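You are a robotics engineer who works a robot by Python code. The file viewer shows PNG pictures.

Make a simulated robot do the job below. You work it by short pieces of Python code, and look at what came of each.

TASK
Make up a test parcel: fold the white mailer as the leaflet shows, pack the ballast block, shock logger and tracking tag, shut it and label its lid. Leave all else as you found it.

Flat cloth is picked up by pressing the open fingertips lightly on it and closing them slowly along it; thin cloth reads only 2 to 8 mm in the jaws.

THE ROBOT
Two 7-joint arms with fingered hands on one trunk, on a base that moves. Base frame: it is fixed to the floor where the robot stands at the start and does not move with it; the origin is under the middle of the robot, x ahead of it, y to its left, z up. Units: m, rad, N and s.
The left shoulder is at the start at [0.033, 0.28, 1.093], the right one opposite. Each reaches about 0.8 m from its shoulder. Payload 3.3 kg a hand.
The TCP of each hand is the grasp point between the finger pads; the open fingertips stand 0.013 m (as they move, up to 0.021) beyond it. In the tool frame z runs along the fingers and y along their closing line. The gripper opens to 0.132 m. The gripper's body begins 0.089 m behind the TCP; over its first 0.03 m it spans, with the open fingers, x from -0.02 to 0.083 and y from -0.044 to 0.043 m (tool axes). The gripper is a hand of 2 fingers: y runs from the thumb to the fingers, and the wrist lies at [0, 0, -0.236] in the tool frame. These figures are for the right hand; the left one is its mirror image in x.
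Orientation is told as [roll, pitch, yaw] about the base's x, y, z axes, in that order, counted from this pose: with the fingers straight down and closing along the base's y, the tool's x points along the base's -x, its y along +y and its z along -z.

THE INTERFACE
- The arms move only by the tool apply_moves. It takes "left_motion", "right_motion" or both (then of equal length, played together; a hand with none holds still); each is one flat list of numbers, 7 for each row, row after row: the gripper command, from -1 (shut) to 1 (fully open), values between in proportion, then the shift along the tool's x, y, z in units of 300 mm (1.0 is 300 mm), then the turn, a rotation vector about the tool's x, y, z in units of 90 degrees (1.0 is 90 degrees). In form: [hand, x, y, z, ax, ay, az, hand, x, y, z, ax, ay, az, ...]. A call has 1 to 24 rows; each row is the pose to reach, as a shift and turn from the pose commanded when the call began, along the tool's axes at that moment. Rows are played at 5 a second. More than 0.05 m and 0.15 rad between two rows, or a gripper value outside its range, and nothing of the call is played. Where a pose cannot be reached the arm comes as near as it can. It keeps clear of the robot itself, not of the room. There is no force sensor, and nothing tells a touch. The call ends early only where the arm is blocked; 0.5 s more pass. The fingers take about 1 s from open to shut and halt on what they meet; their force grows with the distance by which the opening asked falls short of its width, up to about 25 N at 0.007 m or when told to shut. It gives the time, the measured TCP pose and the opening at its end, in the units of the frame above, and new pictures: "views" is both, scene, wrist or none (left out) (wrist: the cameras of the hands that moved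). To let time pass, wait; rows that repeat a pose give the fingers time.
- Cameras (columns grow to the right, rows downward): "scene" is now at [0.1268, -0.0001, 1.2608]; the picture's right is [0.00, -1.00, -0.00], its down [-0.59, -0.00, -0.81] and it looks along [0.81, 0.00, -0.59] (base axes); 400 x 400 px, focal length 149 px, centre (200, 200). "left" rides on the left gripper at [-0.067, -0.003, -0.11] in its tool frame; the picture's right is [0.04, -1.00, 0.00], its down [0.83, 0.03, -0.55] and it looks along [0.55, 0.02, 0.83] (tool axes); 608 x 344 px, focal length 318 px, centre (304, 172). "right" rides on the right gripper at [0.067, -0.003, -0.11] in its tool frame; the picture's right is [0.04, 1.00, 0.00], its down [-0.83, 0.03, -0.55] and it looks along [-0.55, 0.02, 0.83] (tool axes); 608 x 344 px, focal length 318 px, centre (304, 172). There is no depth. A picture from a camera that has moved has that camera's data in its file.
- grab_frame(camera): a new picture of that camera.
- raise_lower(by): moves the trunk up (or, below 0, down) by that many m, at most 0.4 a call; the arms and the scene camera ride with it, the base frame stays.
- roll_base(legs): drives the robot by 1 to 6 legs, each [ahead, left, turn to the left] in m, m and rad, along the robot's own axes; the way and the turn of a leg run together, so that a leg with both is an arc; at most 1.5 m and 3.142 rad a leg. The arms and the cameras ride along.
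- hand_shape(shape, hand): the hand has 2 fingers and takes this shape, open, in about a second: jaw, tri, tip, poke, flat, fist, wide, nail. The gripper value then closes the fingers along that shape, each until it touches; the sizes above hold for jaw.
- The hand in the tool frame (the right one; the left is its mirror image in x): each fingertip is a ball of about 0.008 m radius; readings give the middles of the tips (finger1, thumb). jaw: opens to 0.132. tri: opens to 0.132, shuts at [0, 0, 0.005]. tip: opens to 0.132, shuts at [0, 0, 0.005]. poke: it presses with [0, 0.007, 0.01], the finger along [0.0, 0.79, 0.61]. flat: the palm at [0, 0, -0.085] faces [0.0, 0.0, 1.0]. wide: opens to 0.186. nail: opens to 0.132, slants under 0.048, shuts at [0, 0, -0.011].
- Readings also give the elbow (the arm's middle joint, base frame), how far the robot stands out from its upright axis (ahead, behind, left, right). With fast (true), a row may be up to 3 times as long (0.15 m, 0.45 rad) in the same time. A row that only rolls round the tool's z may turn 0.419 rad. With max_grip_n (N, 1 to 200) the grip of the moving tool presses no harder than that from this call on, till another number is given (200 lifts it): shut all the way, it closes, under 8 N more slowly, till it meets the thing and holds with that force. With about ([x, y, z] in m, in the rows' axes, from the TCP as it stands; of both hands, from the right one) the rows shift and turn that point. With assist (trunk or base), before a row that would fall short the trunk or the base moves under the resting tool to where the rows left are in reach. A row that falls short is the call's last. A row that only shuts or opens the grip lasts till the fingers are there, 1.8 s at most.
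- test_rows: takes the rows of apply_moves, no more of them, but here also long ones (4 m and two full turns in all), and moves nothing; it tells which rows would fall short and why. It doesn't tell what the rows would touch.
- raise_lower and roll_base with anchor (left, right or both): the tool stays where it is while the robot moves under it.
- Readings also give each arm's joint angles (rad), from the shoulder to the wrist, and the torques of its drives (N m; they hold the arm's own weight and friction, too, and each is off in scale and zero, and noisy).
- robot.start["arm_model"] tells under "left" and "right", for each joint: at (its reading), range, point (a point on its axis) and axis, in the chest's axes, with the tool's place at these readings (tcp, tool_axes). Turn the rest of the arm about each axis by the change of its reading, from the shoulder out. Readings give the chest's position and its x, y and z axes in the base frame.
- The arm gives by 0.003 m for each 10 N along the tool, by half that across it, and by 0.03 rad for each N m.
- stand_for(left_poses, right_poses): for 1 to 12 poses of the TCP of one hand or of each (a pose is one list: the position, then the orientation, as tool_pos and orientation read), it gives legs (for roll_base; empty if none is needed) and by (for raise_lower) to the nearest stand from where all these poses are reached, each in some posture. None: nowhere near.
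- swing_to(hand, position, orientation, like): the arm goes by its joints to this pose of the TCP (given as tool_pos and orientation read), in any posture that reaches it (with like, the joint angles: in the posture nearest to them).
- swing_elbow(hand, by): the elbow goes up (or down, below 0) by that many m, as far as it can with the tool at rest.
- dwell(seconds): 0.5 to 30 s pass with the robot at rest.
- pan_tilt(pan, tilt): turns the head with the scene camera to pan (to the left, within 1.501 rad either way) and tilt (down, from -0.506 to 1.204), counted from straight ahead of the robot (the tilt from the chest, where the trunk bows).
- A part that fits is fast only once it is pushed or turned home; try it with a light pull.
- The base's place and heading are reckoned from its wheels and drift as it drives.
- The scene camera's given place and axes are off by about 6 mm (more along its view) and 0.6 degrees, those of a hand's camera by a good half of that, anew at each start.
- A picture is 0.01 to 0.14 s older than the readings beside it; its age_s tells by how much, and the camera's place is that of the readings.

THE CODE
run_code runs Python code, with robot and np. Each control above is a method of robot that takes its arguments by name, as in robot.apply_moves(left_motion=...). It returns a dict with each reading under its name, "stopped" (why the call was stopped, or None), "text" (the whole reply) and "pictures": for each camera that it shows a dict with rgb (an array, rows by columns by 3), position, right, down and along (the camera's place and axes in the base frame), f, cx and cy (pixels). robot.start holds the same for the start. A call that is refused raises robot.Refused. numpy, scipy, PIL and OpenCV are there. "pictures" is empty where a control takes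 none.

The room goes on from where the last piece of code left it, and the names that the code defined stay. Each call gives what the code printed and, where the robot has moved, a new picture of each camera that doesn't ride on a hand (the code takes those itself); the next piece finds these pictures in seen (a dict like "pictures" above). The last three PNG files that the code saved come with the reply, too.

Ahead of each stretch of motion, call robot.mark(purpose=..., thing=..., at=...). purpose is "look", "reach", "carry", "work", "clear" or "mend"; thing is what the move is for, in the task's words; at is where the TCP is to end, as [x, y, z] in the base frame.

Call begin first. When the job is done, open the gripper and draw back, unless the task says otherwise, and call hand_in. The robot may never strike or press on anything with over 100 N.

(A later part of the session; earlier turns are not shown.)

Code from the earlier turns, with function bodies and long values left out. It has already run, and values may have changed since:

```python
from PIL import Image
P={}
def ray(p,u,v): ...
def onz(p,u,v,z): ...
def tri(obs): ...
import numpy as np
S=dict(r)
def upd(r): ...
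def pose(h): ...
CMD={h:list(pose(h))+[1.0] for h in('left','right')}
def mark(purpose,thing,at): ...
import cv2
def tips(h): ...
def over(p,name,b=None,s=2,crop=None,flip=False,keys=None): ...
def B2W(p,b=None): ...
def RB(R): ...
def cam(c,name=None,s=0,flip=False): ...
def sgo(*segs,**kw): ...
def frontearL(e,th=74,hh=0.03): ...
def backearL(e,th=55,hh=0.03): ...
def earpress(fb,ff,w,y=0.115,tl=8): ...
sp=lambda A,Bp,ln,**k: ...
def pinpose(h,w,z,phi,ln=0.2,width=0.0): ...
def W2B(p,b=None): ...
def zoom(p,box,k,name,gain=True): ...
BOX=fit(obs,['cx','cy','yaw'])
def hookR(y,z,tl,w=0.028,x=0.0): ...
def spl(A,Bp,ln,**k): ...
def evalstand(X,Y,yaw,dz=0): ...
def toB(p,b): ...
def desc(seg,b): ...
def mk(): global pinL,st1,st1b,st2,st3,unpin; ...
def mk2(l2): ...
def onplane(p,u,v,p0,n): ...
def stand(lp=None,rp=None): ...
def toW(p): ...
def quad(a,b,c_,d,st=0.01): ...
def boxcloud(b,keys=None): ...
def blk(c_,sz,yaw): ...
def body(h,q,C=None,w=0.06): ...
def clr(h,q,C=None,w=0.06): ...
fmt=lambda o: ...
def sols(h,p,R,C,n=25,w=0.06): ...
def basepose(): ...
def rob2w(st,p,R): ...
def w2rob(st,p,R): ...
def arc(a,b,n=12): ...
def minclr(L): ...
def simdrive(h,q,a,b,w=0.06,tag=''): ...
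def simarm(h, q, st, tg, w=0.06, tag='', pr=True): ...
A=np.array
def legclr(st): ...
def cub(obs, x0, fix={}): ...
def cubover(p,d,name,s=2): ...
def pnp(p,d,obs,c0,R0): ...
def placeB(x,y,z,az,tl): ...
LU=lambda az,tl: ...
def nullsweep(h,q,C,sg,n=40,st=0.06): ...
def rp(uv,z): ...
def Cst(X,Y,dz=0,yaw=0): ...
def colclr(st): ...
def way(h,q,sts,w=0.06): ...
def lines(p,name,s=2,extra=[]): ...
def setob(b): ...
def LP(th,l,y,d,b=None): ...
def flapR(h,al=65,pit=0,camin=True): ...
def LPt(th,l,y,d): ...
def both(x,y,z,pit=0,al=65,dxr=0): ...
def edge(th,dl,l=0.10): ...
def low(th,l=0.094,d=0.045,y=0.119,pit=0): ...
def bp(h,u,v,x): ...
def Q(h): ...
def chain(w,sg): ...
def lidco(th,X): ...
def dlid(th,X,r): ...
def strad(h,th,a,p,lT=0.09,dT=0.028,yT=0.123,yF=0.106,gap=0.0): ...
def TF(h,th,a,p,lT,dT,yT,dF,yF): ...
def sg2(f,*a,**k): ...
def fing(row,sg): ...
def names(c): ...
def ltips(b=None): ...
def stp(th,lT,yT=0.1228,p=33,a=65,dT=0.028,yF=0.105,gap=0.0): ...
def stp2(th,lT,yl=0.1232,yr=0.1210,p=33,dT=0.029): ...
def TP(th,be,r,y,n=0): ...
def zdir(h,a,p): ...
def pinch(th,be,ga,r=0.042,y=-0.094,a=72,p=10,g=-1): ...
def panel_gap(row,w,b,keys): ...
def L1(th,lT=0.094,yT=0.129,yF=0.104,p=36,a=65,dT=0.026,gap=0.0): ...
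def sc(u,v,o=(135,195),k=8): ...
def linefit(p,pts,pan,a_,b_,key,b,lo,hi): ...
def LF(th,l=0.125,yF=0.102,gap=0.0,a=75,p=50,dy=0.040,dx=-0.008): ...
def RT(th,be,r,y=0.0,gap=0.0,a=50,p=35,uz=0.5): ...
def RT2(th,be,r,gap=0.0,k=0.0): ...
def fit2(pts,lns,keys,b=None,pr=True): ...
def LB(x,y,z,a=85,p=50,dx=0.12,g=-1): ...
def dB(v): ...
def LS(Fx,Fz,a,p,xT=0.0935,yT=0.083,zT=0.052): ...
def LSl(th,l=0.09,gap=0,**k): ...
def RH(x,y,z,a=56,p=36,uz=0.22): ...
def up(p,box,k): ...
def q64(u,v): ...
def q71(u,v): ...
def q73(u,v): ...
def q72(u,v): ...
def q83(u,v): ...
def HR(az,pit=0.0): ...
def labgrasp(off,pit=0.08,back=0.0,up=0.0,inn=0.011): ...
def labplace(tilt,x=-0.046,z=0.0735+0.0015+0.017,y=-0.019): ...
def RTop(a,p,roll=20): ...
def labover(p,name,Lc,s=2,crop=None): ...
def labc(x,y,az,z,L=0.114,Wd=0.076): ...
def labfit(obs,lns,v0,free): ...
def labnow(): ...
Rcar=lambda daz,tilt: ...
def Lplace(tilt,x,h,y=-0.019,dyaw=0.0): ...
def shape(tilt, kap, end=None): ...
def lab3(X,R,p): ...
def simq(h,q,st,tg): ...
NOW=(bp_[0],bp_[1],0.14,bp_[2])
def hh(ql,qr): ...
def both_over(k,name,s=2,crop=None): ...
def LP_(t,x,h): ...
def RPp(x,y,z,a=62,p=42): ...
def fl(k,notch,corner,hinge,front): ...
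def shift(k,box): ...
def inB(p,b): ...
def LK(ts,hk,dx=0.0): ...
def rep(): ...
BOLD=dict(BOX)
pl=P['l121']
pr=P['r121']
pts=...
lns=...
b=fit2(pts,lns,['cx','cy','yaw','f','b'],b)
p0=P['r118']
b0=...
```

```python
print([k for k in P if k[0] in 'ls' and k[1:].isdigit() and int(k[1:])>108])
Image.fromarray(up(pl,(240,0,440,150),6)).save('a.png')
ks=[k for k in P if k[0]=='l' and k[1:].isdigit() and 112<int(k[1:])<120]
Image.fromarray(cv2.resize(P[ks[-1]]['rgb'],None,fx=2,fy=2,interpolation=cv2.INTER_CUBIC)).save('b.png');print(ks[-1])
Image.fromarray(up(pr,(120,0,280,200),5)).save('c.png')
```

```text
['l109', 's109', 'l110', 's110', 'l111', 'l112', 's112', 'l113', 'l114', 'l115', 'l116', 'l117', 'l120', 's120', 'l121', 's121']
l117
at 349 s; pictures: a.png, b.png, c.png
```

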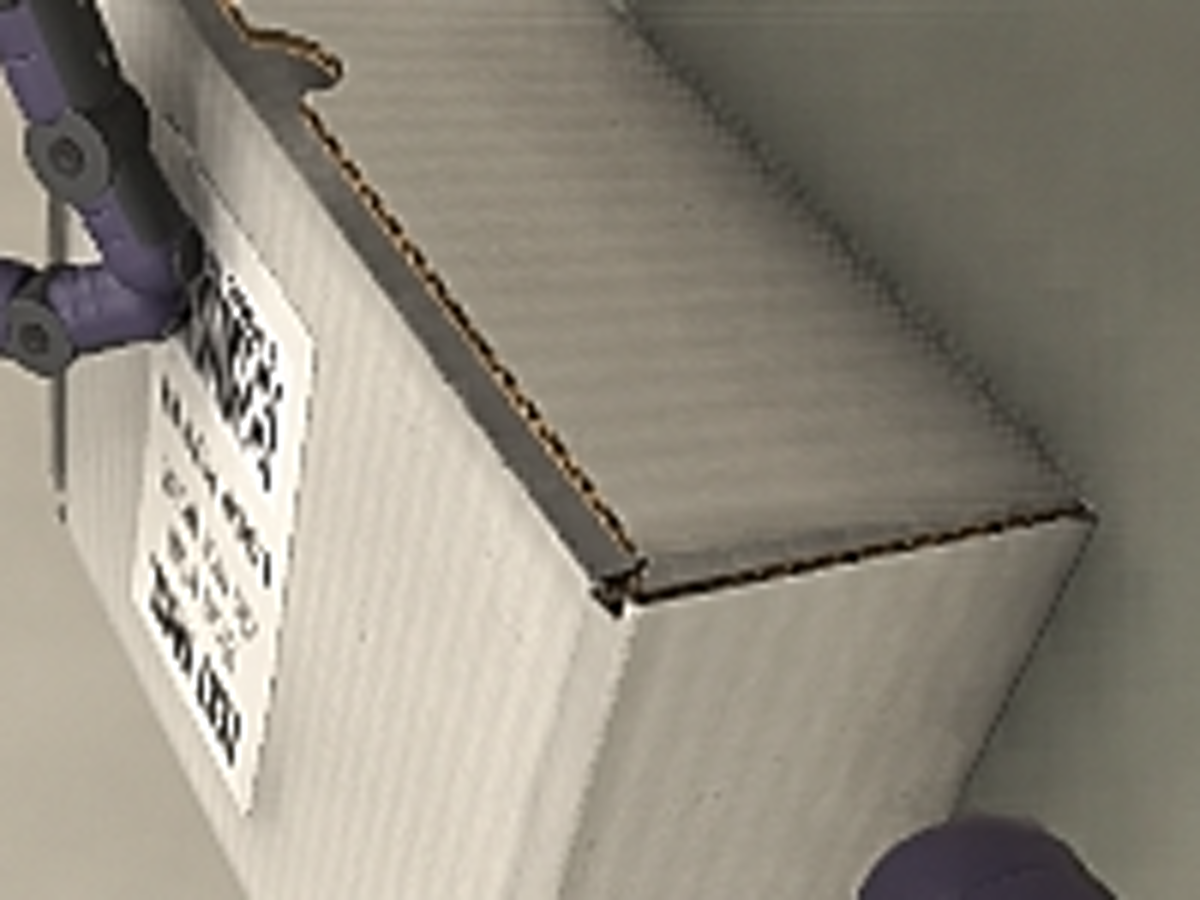

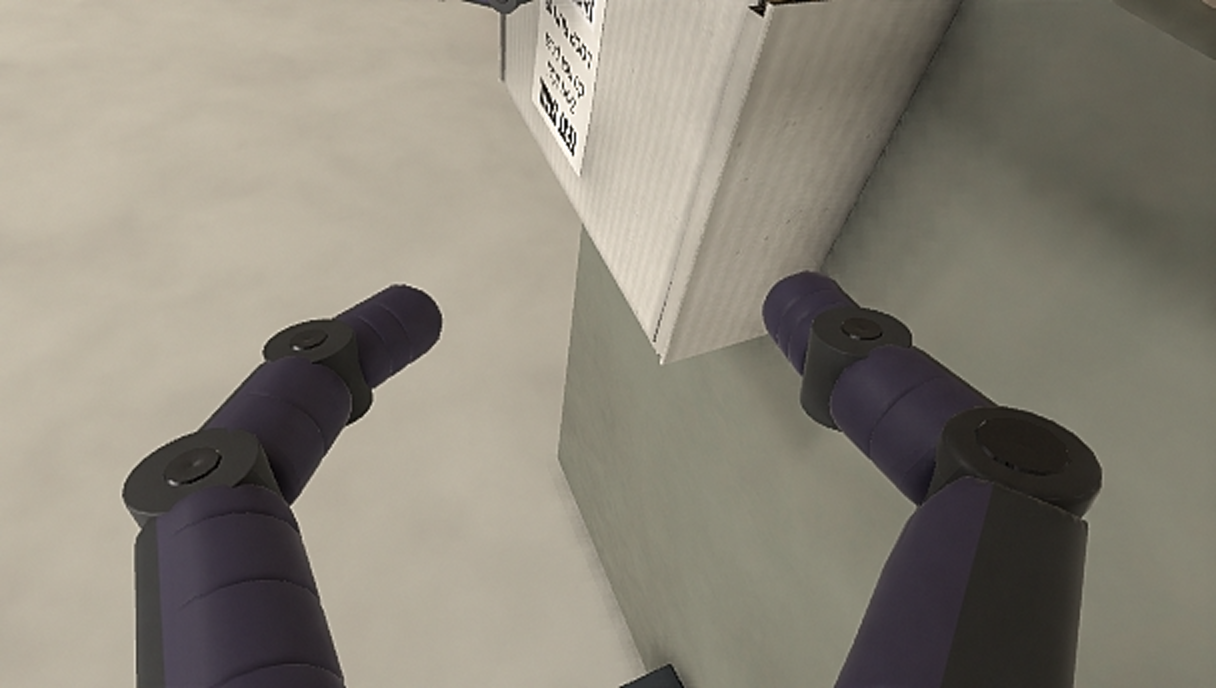

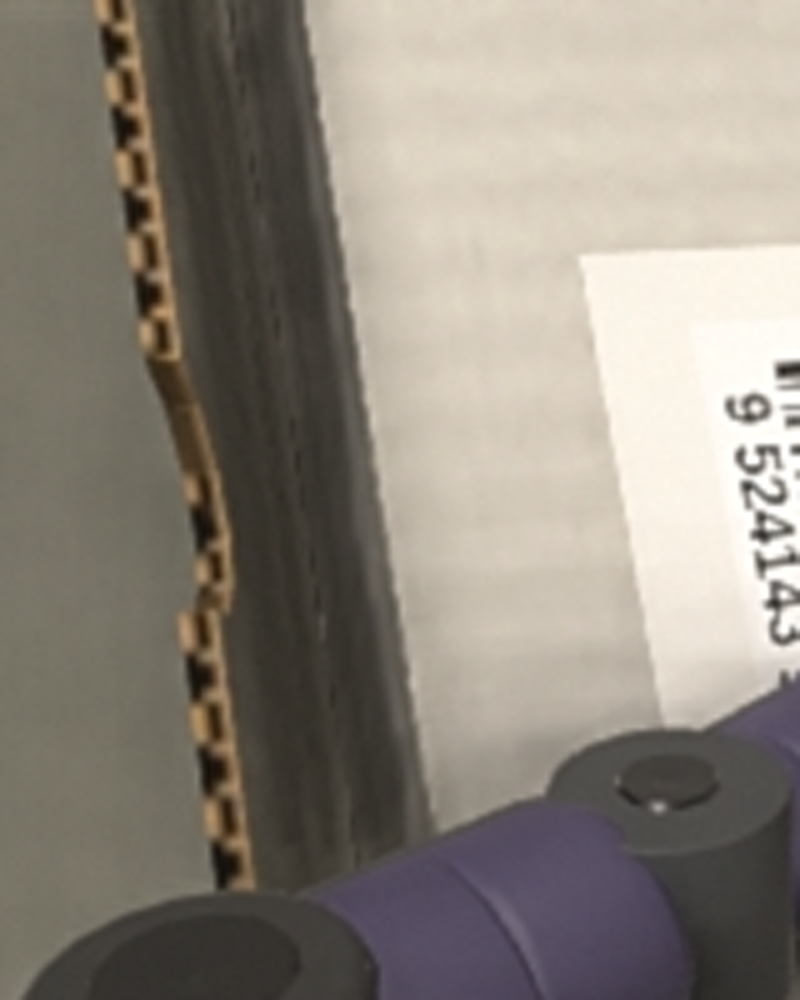

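```python
obs={'notchL':((240+305/6,105/6),(120+160/5,355/5)),'notchR':((240+245/6,35/6),(120+198/5,612/5)),
'labFL':((240+315/6,345/6),(120+581/5,257/5)),'labBL':((240+247/6,815/6),(444,41)),'labBR':((240+135/6,605/6),(483.5,174)),
'backR':((240+63/6,515/6),(460+775/8,250+352/8))}
for k,(a_,b_) in obs.items():
    X,e=tri([(pl,*a_),(pr,*b_)]);print(k,np.round(X,4),np.round(W2B(X,b),4),e)
for nm,uv,z in (('fl bottom',(422.5,86),0.781),('bl bottom',(369,194.5),0.781),('sl front top',(320+205/8,70+250/8),0.8545),('f left top',(320+215/8,70+188/8),0.8545),('lid FL',(240+595/6,592/6),0.856),('sl back top',(285+(718-480)/8,170+343/8),0.8545),('b left top',(285+(698-480)/8,170+343/8),0.8545),('front bottom',(240+610/6,0),0.781)):
    X=onz(pl,*uv,z);print(nm,np.round(X,4),np.round(W2B(X,b),4))
for p_,L in ((pr,[('f top',(285,0)),('f top',(333,350)),('f top',(377,670)),('lid F',(362,0)),('lid F',(468,680)),('lid B',(932,0)),('lid B',(1100,550)),('sr back',(1108,610))]),(p0,[('f top',(339,0)),('f top',(398,330)),('f top',(460,680)),('lid F',(375,0)),('lid F',(505,680)),('lid B',(937,0)),('lid B',(1120,535)),('sr back',(1143,577))])):
    for nm,uv in L:
        X=onz(p_,uv[0]/2,uv[1]/2,0.8555);print(nm,np.round(X,4),np.round(W2B(X,b if p_ is pr else BOLD),4))
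    print()
```

```text
notchL [0.0848 0.1276 0.8563] [-0.0898  0.0094  0.0753] [array([ 0.1, -2.4]), array([ 4.5, -2.5])]
notchR [0.0841 0.1052 0.8579] [-0.0894 -0.013   0.0769] [array([-0.1, -2.1]), array([ 4.2, -2.3])]
labFL [0.1205 0.1357 0.8544] [-0.0545  0.0192  0.0734] [array([ 0.7, -2.7]), array([ 4.8, -3.6])]
labBL [0.2322 0.1321 0.8587] [0.0572 0.0209 0.0777] [array([ 1.4, -1.6]), array([ 4.6, -3.6])]
labBR [0.2319 0.0578 0.8581] [ 0.0605 -0.0533  0.0771] [array([ 1.5, -2.2]), array([ 7.2, -4.1])]
backR [ 0.2555 -0.0105  0.8555] [ 0.0873 -0.1204  0.0745] [array([ 1. , -1.7]), array([ 6.3, -2.5])]
fl bottom [0.0991 0.2401 0.781 ] [-0.0809  0.1225  0.    ]
bl bottom [0.2639 0.2347 0.781 ] [0.084 0.125 0.   ]
sl front top [0.0997 0.2391 0.8545] [-0.0802  0.1215  0.0735]
f left top [0.0931 0.2383 0.8545] [-0.0868  0.1204  0.0735]
lid FL [0.1022 0.2321 0.856 ] [-0.0774  0.1146  0.075 ]
sl back top [0.2694 0.2331 0.8545] [0.0895 0.1237 0.0735]
b left top [0.277  0.2281 0.8545] [0.0974 0.119  0.0735]
front bottom [0.0925 0.0896 0.781 ] [-0.0803 -0.0282  0.    ]
f top [0.0842 0.1591 0.8555] [-0.0919  0.0409  0.0745]
f top [0.0814 0.0843 0.8555] [-0.0911 -0.0341  0.0745]
f top [0.0792 0.0263 0.8555] [-0.0905 -0.0921  0.0745]
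lid F [0.0993 0.159  0.8555] [-0.0768  0.0414  0.0745]
lid F [0.0938 0.0197 0.8555] [-0.0756 -0.098   0.0745]
lid B [0.2575 0.1571 0.8555] [0.0813 0.0472 0.0745]
lid B [ 0.2505 -0.0008  0.8555] [ 0.0819 -0.1109  0.0745]
sr back [ 0.2465 -0.0146  0.8555] [ 0.0786 -0.1248  0.0745]

f top [0.0067 0.1627 0.8555] [-0.0858  0.0333  0.0745]
f top [0.0055 0.0895 0.8555] [-0.0848 -0.0399  0.0745]
f top [0.0043 0.0237 0.8555] [-0.084  -0.1057  0.0745]
lid F [0.0141 0.1627 0.8555] [-0.0784  0.0335  0.0745]
lid F [0.012  0.0211 0.8555] [-0.0762 -0.108   0.0745]
lid B [0.1726 0.161  0.8555] [0.0801 0.0366 0.0745]
lid B [0.1707 0.0039 0.8555] [ 0.0829 -0.1205  0.0745]
sr back [ 0.1735 -0.0077  0.8555] [ 0.086  -0.132   0.0745]
at 349 s; pictures: none, as the robot has not moved
```

```python
BOX.update(cx=0.174,cy=0.114,yaw=-0.045)
p_,R_,g_=CMD['right']
tgt=p_+A([-0.040,0.026,0.0])
mark('mend','white mailer',tgt)
sgo(dict(right=(tgt,R_,g_),n=7))
rep()
cam('left','l122',0);cam('right','r122',0)
Image.fromarray(cv2.resize(P['l122']['rgb'],None,fx=2,fy=2,interpolation=cv2.INTER_CUBIC)).save('a.png')
Image.fromarray(cv2.resize(P['r122']['rgb'],None,fx=2,fy=2,interpolation=cv2.INTER_CUBIC)).save('b.png')
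```

```text
err [-0.8 -0.3  0.1] [[-0.07, -0.0142, 0.0796], [-0.0797, -0.0129, 0.078]] [9.63, -2.08, 4.96, 1.7, 0.79, 0.01, 0.1]
at 351 s; pictures: scene, a.png, b.png
```

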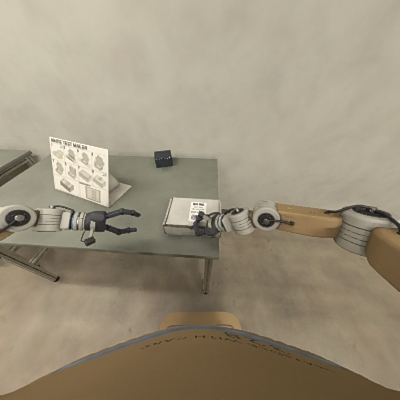

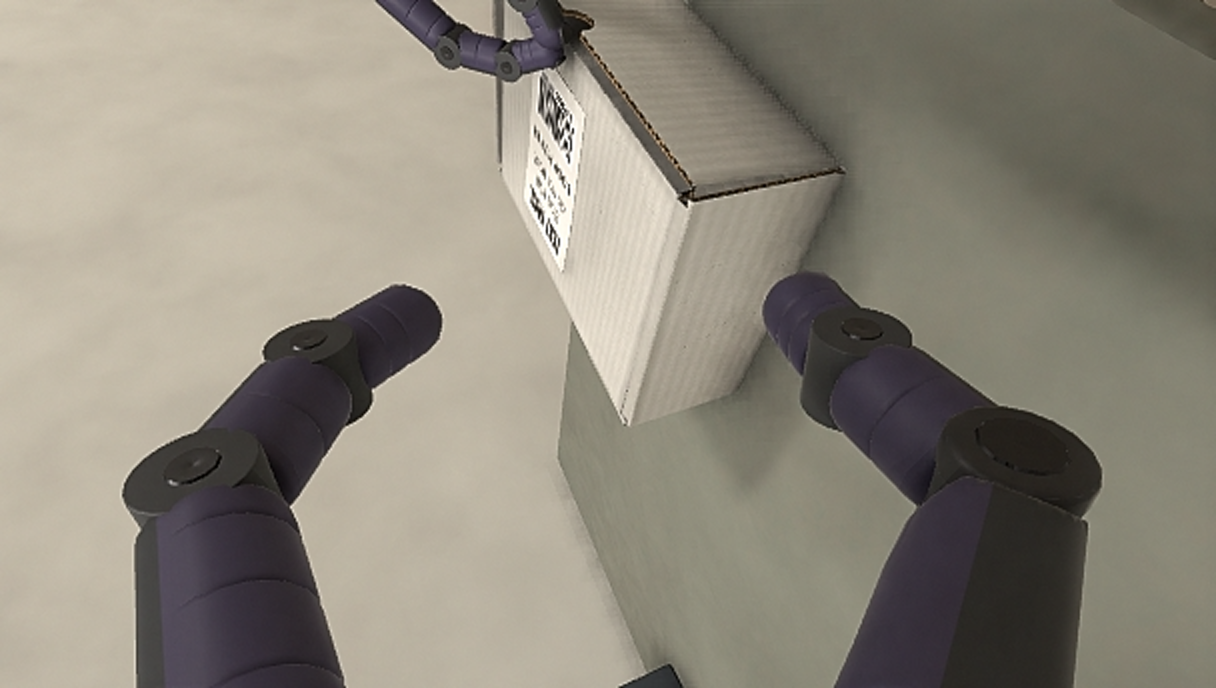

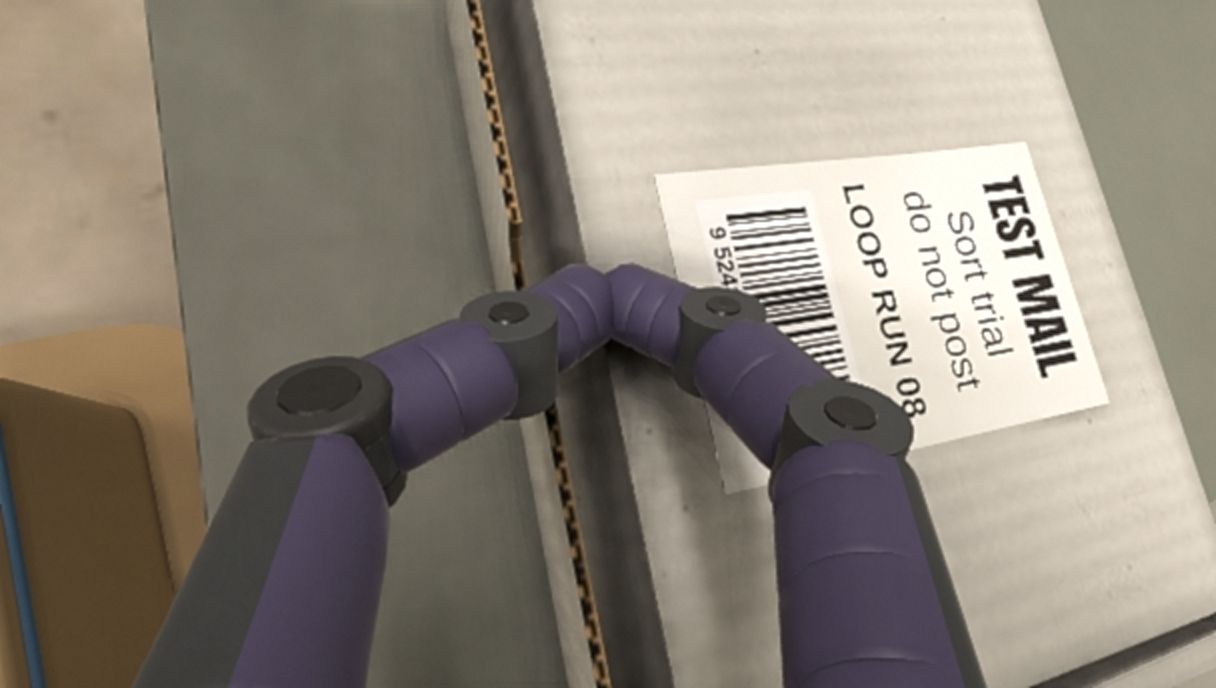

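```python
for w in (0.0,0.07,0.132,0.186):
    try:
        L,r_=chain(w,1);print(w,np.round(L[::max(1,len(L)//6)],3).tolist(),np.round(np.atleast_1d(r_)[::max(1,len(L)//6)],4))
    except Exception as e: print(w,e)
setob(BOX)
for p in (25,35,45,55,65,75,90):
  for y in (-0.04,0.0):
    R=RB(RTop(90,p,0));pt=B2W([-0.005,y,0.064])+0.013*R[:,2]
    simarm('right',Q('right'),NOW,[(pt+A([0,0,0.05]),R),(pt,R)],w=0.13,tag=f'p{p} y{y}')
```

```text
0.0 [[0.0, 0.008, 0.005], [0.0, 0.014, -0.004], [0.0, 0.019, -0.012], [0.0, 0.027, -0.028], [0.0, 0.034, -0.042], [0.0, 0.03, -0.074]] [0.008  0.0085 0.009  0.0101 0.011  0.011 ]
0.07 [[0.0, 0.043, 0.005], [0.0, 0.047, -0.007], [0.0, 0.049, -0.018], [0.0, 0.052, -0.036], [0.0, 0.053, -0.051], [0.0, 0.039, -0.078]] [0.008  0.0085 0.009  0.0101 0.011  0.011 ]
0.132 [[0.0, 0.074, 0.005], [0.0, 0.075, -0.01], [0.0, 0.076, -0.023], [0.0, 0.073, -0.042], [0.0, 0.07, -0.059], [0.0, 0.047, -0.081]] [0.008  0.0085 0.009  0.0101 0.011  0.011 ]
0.186 [[0.0, 0.101, 0.005], [0.0, 0.1, -0.012], [0.0, 0.1, -0.027], [0.0, 0.092, -0.048], [0.0, 0.085, -0.066], [0.0, 0.053, -0.085]] [0.008  0.0085 0.009  0.0101 0.011  0.011 ]
p25 y-0.04 rows 6 err 0.013 mar 0.17 box -0.007 leaf 0.470 disp 0.442 wall 0.531 table 0.084 q [ 1.1   0.04 -1.92  0.36 -0.    0.96  2.71] elb [-0.07 -0.19  1.09]
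p25 y0.0 rows 6 err 0.019 mar 0.21 box -0.008 leaf 0.431 disp 0.423 wall 0.529 table 0.089 q [ 1.11 -0.03 -1.92  0.36  0.    0.88  2.74] elb [-0.08 -0.17  1.09]
p35 y-0.04 rows 5 err 0.000 mar 0.17 box -0.008 leaf 0.471 disp 0.442 wall 0.531 table 0.092 q [ 1.15 -0.08 -2.06  0.21 -0.11  0.98  2.75] elb [-0.07 -0.16  1.1 ]
p35 y0.0 rows 5 err 0.010 mar 0.17 box -0.009 leaf 0.433 disp 0.422 wall 0.529 table 0.097 q [ 1.19 -0.09 -2.13  0.33  0.    0.85  2.91] elb [-0.07 -0.16  1.11]
p45 y-0.04 rows 5 err 0.000 mar 0.23 box -0.006 leaf 0.473 disp 0.444 wall 0.531 table 0.105 q [ 1.25 -0.12 -2.01  0.26 -0.47  0.85  2.56] elb [-0.06 -0.15  1.13]
p45 y0.0 rows 5 err 0.005 mar 0.17 box -0.007 leaf 0.435 disp 0.423 wall 0.530 table 0.106 q [ 1.22 -0.21 -2.28  0.2  -0.11  0.88  2.97] elb [-0.08 -0.13  1.12]
p55 y-0.04 rows 5 err 0.000 mar 0.20 box -0.006 leaf 0.476 disp 0.445 wall 0.531 table 0.116 q [ 1.32 -0.2  -2.22  0.25 -0.49  0.84  2.71] elb [-0.06 -0.13  1.14]
p55 y0.0 rows 5 err 0.010 mar 0.11 box -0.007 leaf 0.437 disp 0.425 wall 0.530 table 0.121 q [ 1.33 -0.25 -2.35  0.31 -0.3   0.81  2.97] elb [-0.07 -0.12  1.15]
p65 y-0.04 rows 6 err 0.003 mar 0.03 box -0.006 leaf 0.476 disp 0.446 wall 0.532 table 0.125 q [ 1.32 -0.32 -2.54  0.15 -0.42  0.95  2.97] elb [-0.08 -0.1   1.14]
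p65 y0.0 rows 6 err 0.021 mar 0.03 box -0.007 leaf 0.444 disp 0.432 wall 0.534 table 0.125 q [ 1.3  -0.37 -2.54  0.13 -0.41  0.91  2.97] elb [-0.08 -0.09  1.14]
p75 y-0.04 rows 7 err 0.016 mar 0.03 box -0.006 leaf 0.463 disp 0.454 wall 0.536 table 0.132 q [ 1.4  -0.37 -2.54  0.27 -0.62  0.83  2.92] elb [-0.08 -0.09  1.16]
p75 y0.0 rows 7 err 0.033 mar 0.03 box -0.004 leaf 0.445 disp 0.443 wall 0.543 table 0.132 q [ 1.44 -0.37 -2.47  0.39 -0.59  0.72  2.97] elb [-0.07 -0.08  1.17]
p90 y-0.04 rows 9 err 0.047 mar 0.03 box -0.006 leaf 0.459 disp 0.466 wall 0.544 table 0.135 q [ 1.53 -0.37 -2.54  0.54 -0.73  0.67  2.97] elb [-0.07 -0.09  1.2 ]
p90 y0.0 rows 9 err 0.067 mar 0.03 box -0.005 leaf 0.441 disp 0.456 wall 0.554 table 0.135 q [ 1.54 -0.37 -2.43  0.59 -0.75  0.57  2.97] elb [-0.07 -0.08  1.2 ]
at 351 s; pictures: none, as the robot has not moved
```

```python
Rsp=RB(RTop(90,45,0));psp=B2W([-0.0055,-0.045,0.064])+0.013*Rsp[:,2]
p_,R_,g_=CMD['right']
mark('mend','white mailer',psp)
sgo(dict(right=(p_+A([0.003,-0.002,0.022]),R_,-1),n=2),dict(right=(psp+A([0,0,0.045]),Rsp,1.0),n=5))
r=upd(robot.hand_shape(shape='wide',hand='right'));print(r['text'][:900])
rep();print(np.round([(pose('right')[1].T@(t-pose('right')[0])) for t in tips('right')],4))
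cam('left','l123',0);cam('right','r123',0)
Image.fromarray(cv2.resize(P['l123']['rgb'],None,fx=2,fy=2,interpolation=cv2.INTER_CUBIC)).save('a.png')
Image.fromarray(cv2.resize(P['r123']['rgb'],None,fx=2,fy=2,interpolation=cv2.INTER_CUBIC)).save('b.png')
```

```text
time: 353.5
left_tool_pos: [0.6058, 0.6134, 0.9316]
left_orientation: [1.147, -0.004, 2.5]
left_width: 0.0703
left_shape: jaw
left_fingertips: [[0.0, 0.0426, 0.0044], [-0.0004, -0.0445, 0.0047]]
left_joint angles: [0.721, 1.049, -0.904, 1.501, -0.791, 0.602, 0.639]
left_joint torques: [9.57, 6.78, 6.35, 2.69, 0.62, 0.51, 0.06]
left_elbow: [0.6502, 1.0106, 1.1248]
right_tool_pos: [0.471, 0.3761, 0.8816]
right_orientation: [0.005, 0.784, -2.579]
right_width: 0.1853
right_shape: wide
right_fingertips: [[-0.0001, 0.1021, -0.0119], [-0.0007, -0.1012, -0.0148]]
right_joint angles: [1.353, 0.054, -1.71, 0.576, -0.752, 0.602, 2.374]
right_joint torques: [12.13, -1.39, 2.99, -0.47, 0.53, 0.18, 0.07]
right_elbow: [0.1271, 0.3985, 1.1674]
trunk travel left (down, up): [-0.519, 0.242]
robot x, y, heading: [0.1517, 0.8025, -0.916]
stands out: [0.649, 0.295, 0.592, 0.337]
chest position: [0.1565, 0.80
err [1.9 0.6 0.8] [[0.0984, -0.0437, 0.1093], [-0.1049, -0.046, 0.1102]] [12.13, -1.39, 2.99, -0.47, 0.53, 0.18, 0.07]
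[[-0.0001  0.1021 -0.0119]
 [-0.0007 -0.1012 -0.0148]]
at 353 s; pictures: scene, a.png, b.png
```

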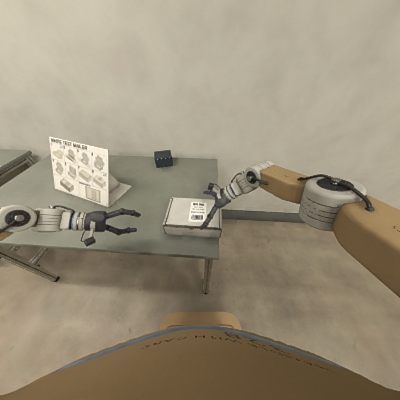

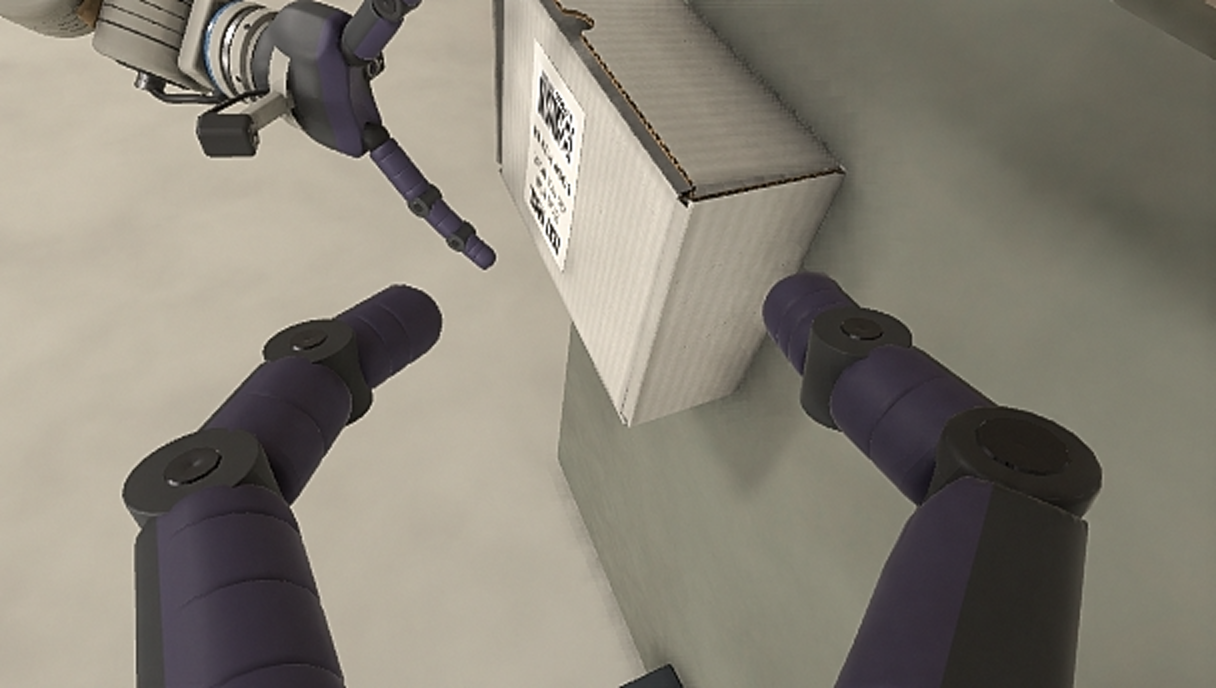

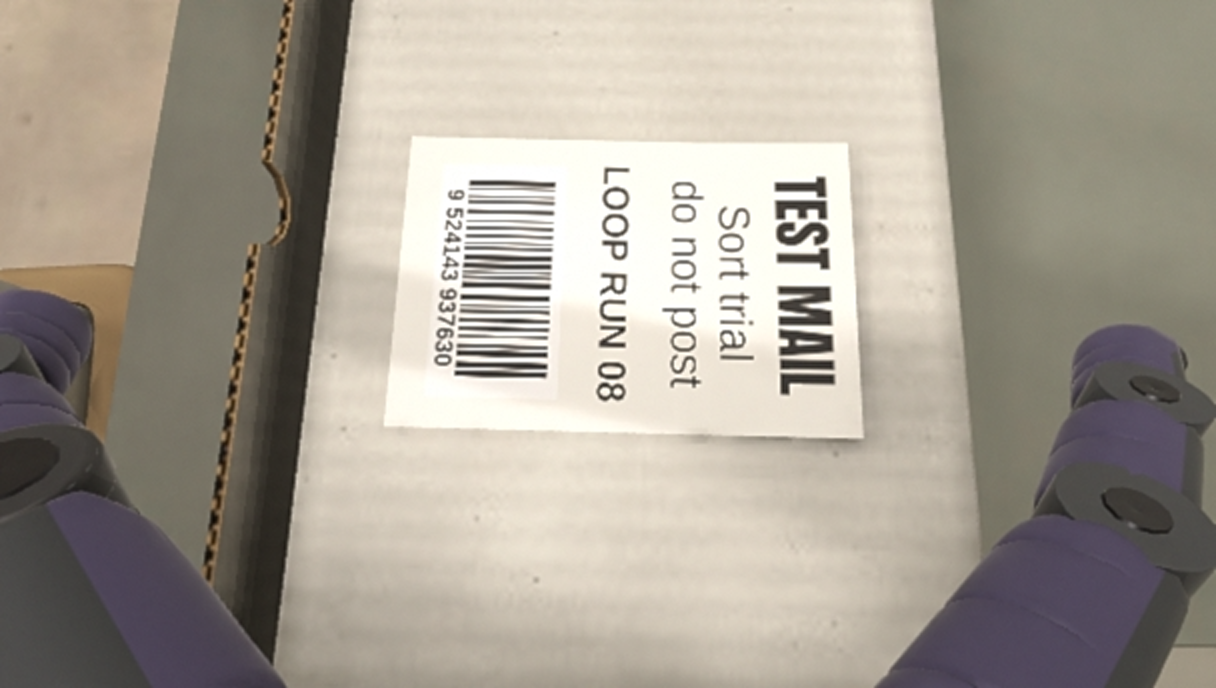

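```python
p3=P['r123'];pt_,Rt_=pose('right')
for nm,uv in [('f top',(288,0)),('f top',(254,247)),('f top',(210,570)),('lid F',(353,0)),('lid F',(275,660)),('lid B',(932,0)),('lid B',(981,545)),('labFL',(412,136)),('labBL',(848,143)),('labBR',(864,438)),('labFR',(385,426))]:
    X=onz(p3,uv[0]/2,uv[1]/2,0.8555);print(nm,np.round(W2B(X),4))
for nm,uv,xo in [('j2',(1137,510),0.011),('j3',(1153,388),0.010),('tip',(1127,372),0.0),('tj2',(22,470),0.011)]:
    o,d=ray(p3,uv[0]/2,uv[1]/2);o=Rt_.T@(o-pt_);d=Rt_.T@d;print(nm,np.round(o+d*(xo-o[0])/d[0],4))
l3=P['l123']
for nm,uv in [('j1',(375,137)),('j2',(424,203)),('j3',(459,238)),('tip',(484,256))]:
    o,d=ray(l3,uv[0]/2,uv[1]/2);o=Rt_.T@(o-pt_);d=Rt_.T@d;print('L',nm,np.round(o+d*(0.005-o[0])/d[0],4))
Image.fromarray(up(l3,(160,40,310,160),6)).save('a.png')
for k,(a_,b_) in {'labFL':((240+315/6,345/6),(206,68)),'labBL':((240+247/6,815/6),(424,71.5)),'labBR':((240+135/6,605/6),(432,219)),'labFR':((267.5,20),(192.5,213))}.items():
    X,e=tri([(l3,*a_),(p3,*b_)]);print(k,np.round(W2B(X),4),e)
```

```text
f top [-0.0905  0.0536  0.0745]
f top [-0.0898 -0.0153  0.0745]
f top [-0.0888 -0.09    0.0745]
lid F [-0.0736  0.0545  0.0745]
lid F [-0.0723 -0.1079  0.0745]
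lid B [0.0828 0.0635 0.0745]
lid B [ 0.084  -0.0799  0.0745]
labFL [-0.0545  0.016   0.0745]
labBL [0.0576 0.0195 0.0745]
labBR [ 0.0581 -0.0564  0.0745]
labFR [-0.0539 -0.0573  0.0745]
j2 [ 0.011   0.0608 -0.0585]
j3 [ 0.01    0.0818 -0.0328]
tip [ 0.      0.0957 -0.014 ]
tj2 [ 0.011  -0.0664 -0.0579]
L j1 [ 0.005   0.0286 -0.0887]
L j2 [ 0.005   0.0701 -0.0581]
L j3 [ 0.005   0.0911 -0.0325]
L tip [ 0.005   0.0996 -0.013 ]
labFL [-0.0529  0.0178  0.0736] [array([-0.2, -2.4]), array([ 3.8, -2.3])]
labBL [0.0583 0.0195 0.078 ] [array([ 0.7, -1.8]), array([ 4.1, -3.6])]
labBR [ 0.06   -0.0544  0.0783] [array([ 0.5, -2.8]), array([ 7.4, -4.8])]
labFR [-0.0522 -0.0564  0.0748] [array([-0.6, -1.7]), array([ 3.7, -2. ])]
at 353 s; pictures: a.png
```

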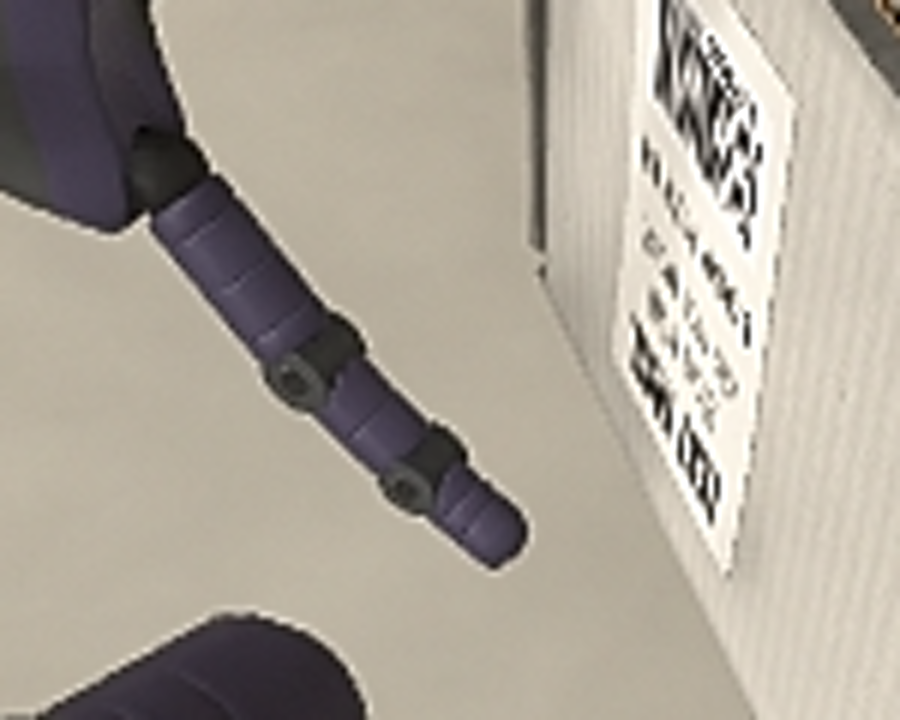

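```python
p_,R_,g_=CMD['right']
tgt=p_+A([0,0,-0.0395])
mark('mend','white mailer',tgt)
sgo(dict(right=(p_+A([0,0,-0.028]),R_,1.0),n=2),dict(right=(tgt,R_,1.0),n=2),dict(right=(tgt,R_,2*0.152/0.186-1),n=4),max_grip_n=9)
rep();print(S['right_width'],S['right_fingertips'])
cam('left','l124',0);cam('right','r124',0)
Image.fromarray(cv2.resize(P['l124']['rgb'],None,fx=2,fy=2,interpolation=cv2.INTER_CUBIC)).save('a.png')
Image.fromarray(cv2.resize(P['r124']['rgb'],None,fx=2,fy=2,interpolation=cv2.INTER_CUBIC)).save('b.png')
```

```text
err [4.3 1.3 1.9] [[0.0989, -0.0418, 0.0712], [-0.097, -0.042, 0.0687]] [10.52, -2.16, 1.31, -0.85, 0.02, 0.18, 0.17]
0.1806 [[0.0004, 0.1002, -0.0109], [-0.0002, -0.0957, -0.0107]]
at 356 s; pictures: scene, a.png, b.png
```

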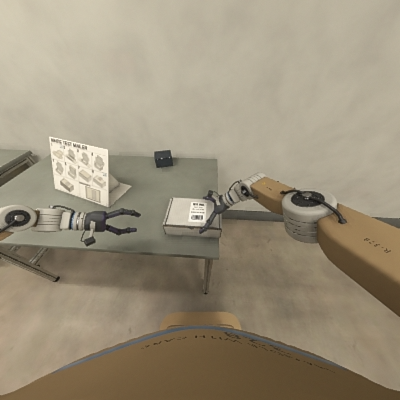

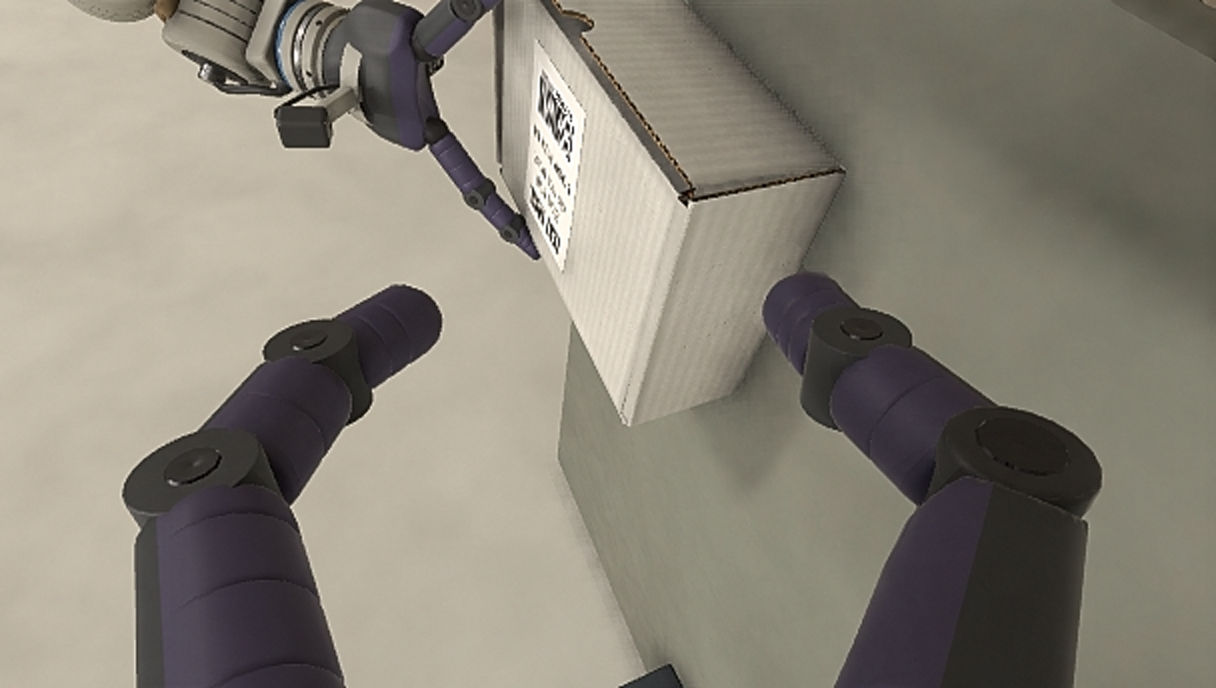

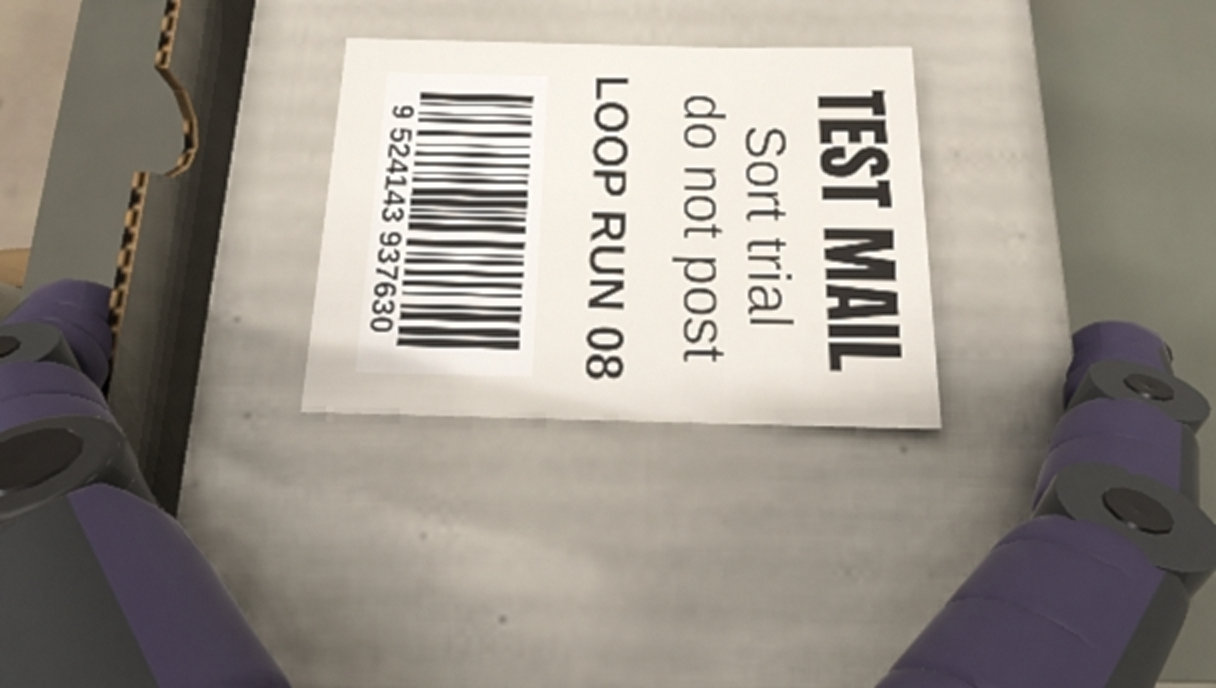

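```python
p_,R_,g_=CMD['right']
sgo(dict(right=(p_,R_,2*0.140/0.186-1),n=4),max_grip_n=18)
rep();print(S['right_width'],S['right_fingertips'])
cam('left','l125',0);cam('right','r125',0)
Image.fromarray(cv2.resize(P['l125']['rgb'],None,fx=2,fy=2,interpolation=cv2.INTER_CUBIC)).save('a.png')
Image.fromarray(cv2.resize(P['r125']['rgb'],None,fx=2,fy=2,interpolation=cv2.INTER_CUBIC)).save('b.png')
```

```text
err [ 4.2 -0.   3.9] [[0.0894, -0.0391, 0.0687], [-0.0893, -0.0397, 0.0671]] [8.56, -3.73, 0.39, -0.62, -0.26, 0.27, 0.27]
0.169 [[-0.0001, 0.0908, -0.0055], [0.0, -0.0879, -0.0051]]
at 358 s; pictures: scene, a.png, b.png
```

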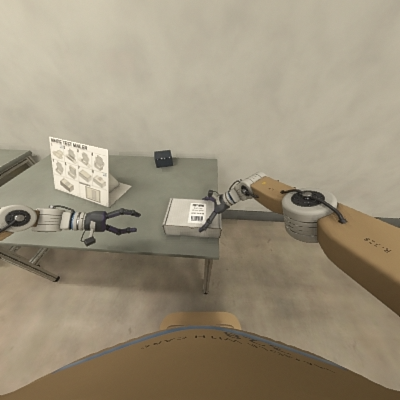

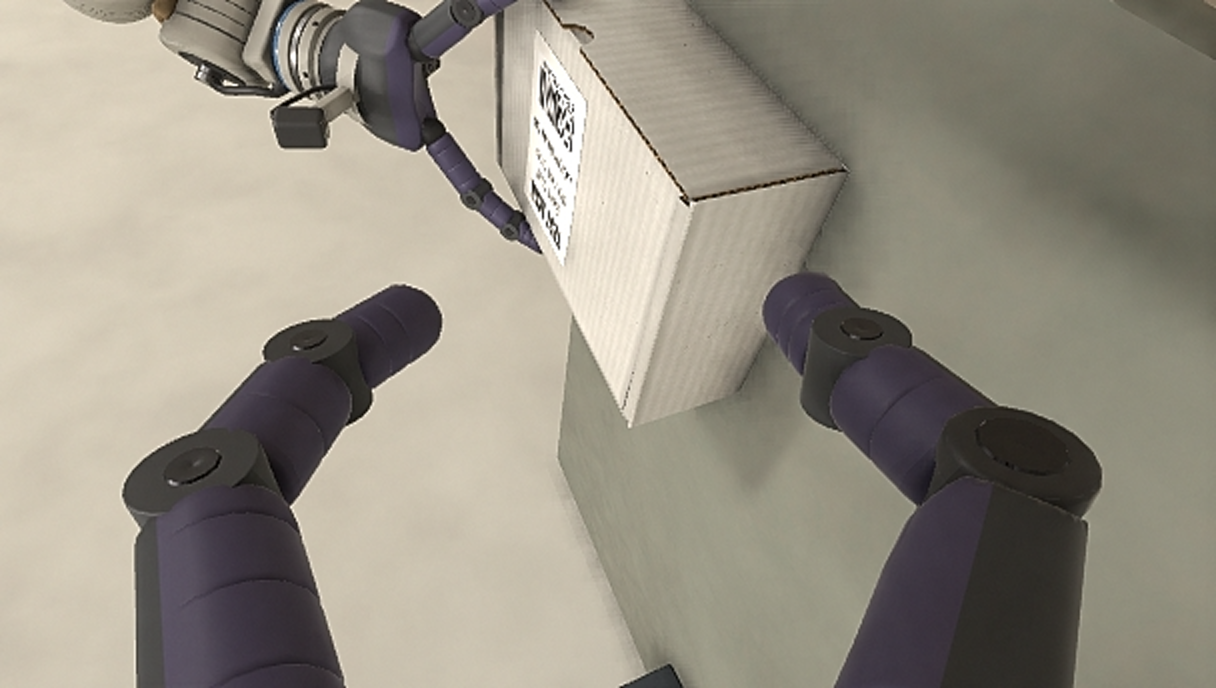

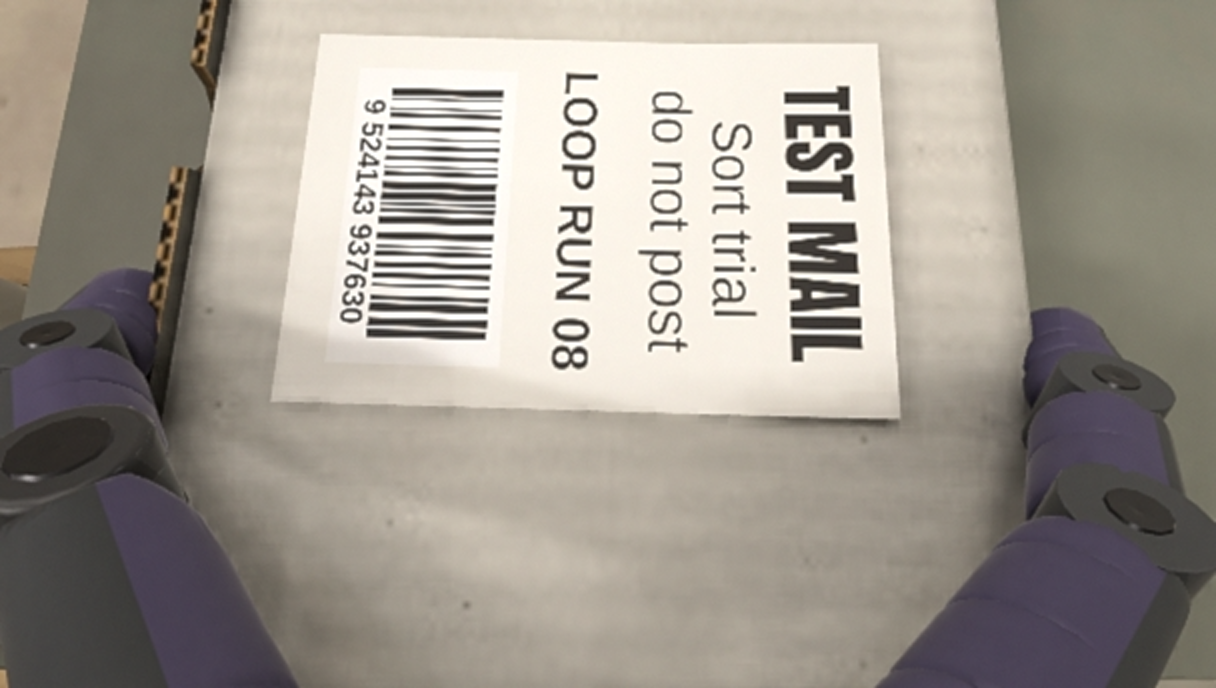

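```python
p_,R_,g_=CMD['right']
d_=A([-0.030,0.032,0.0025])
mark('mend','white mailer',p_+d_)
sgo(dict(right=(p_+d_,R_,g_),n=5))
rep();print(S['right_width'])
cam('left','l126',0)
mark('clear','white mailer',p_+d_+A([0,0,0.045]))
sgo(dict(right=(p_+d_+A([0.003,0,0.003]),R_,1.0),n=2),dict(right=(p_+d_+A([0.003,0,0.045]),R_,1.0),n=3))
rep()
cam('left','l127',0);cam('right','r127',0)
Image.fromarray(cv2.resize(P['l127']['rgb'],None,fx=2,fy=2,interpolation=cv2.INTER_CUBIC)).save('a.png')
Image.fromarray(cv2.resize(P['r127']['rgb'],None,fx=2,fy=2,interpolation=cv2.INTER_CUBIC)).save('b.png')
```

```text
err [4.2 1.1 1.6] [[0.058, -0.0083, 0.0689], [-0.1207, -0.007, 0.0674]] [9.68, -3.8, 2.82, 1.48, 0.05, 0.55, 0.13]
0.1684
err [ 0.3  0.9 -0.2] [[0.0683, -0.0143, 0.1174], [-0.1349, -0.0147, 0.1179]] [11.6, -1.83, 4.03, 0.47, 0.67, 0.21, 0.03]
at 361 s; pictures: scene, a.png, b.png
```

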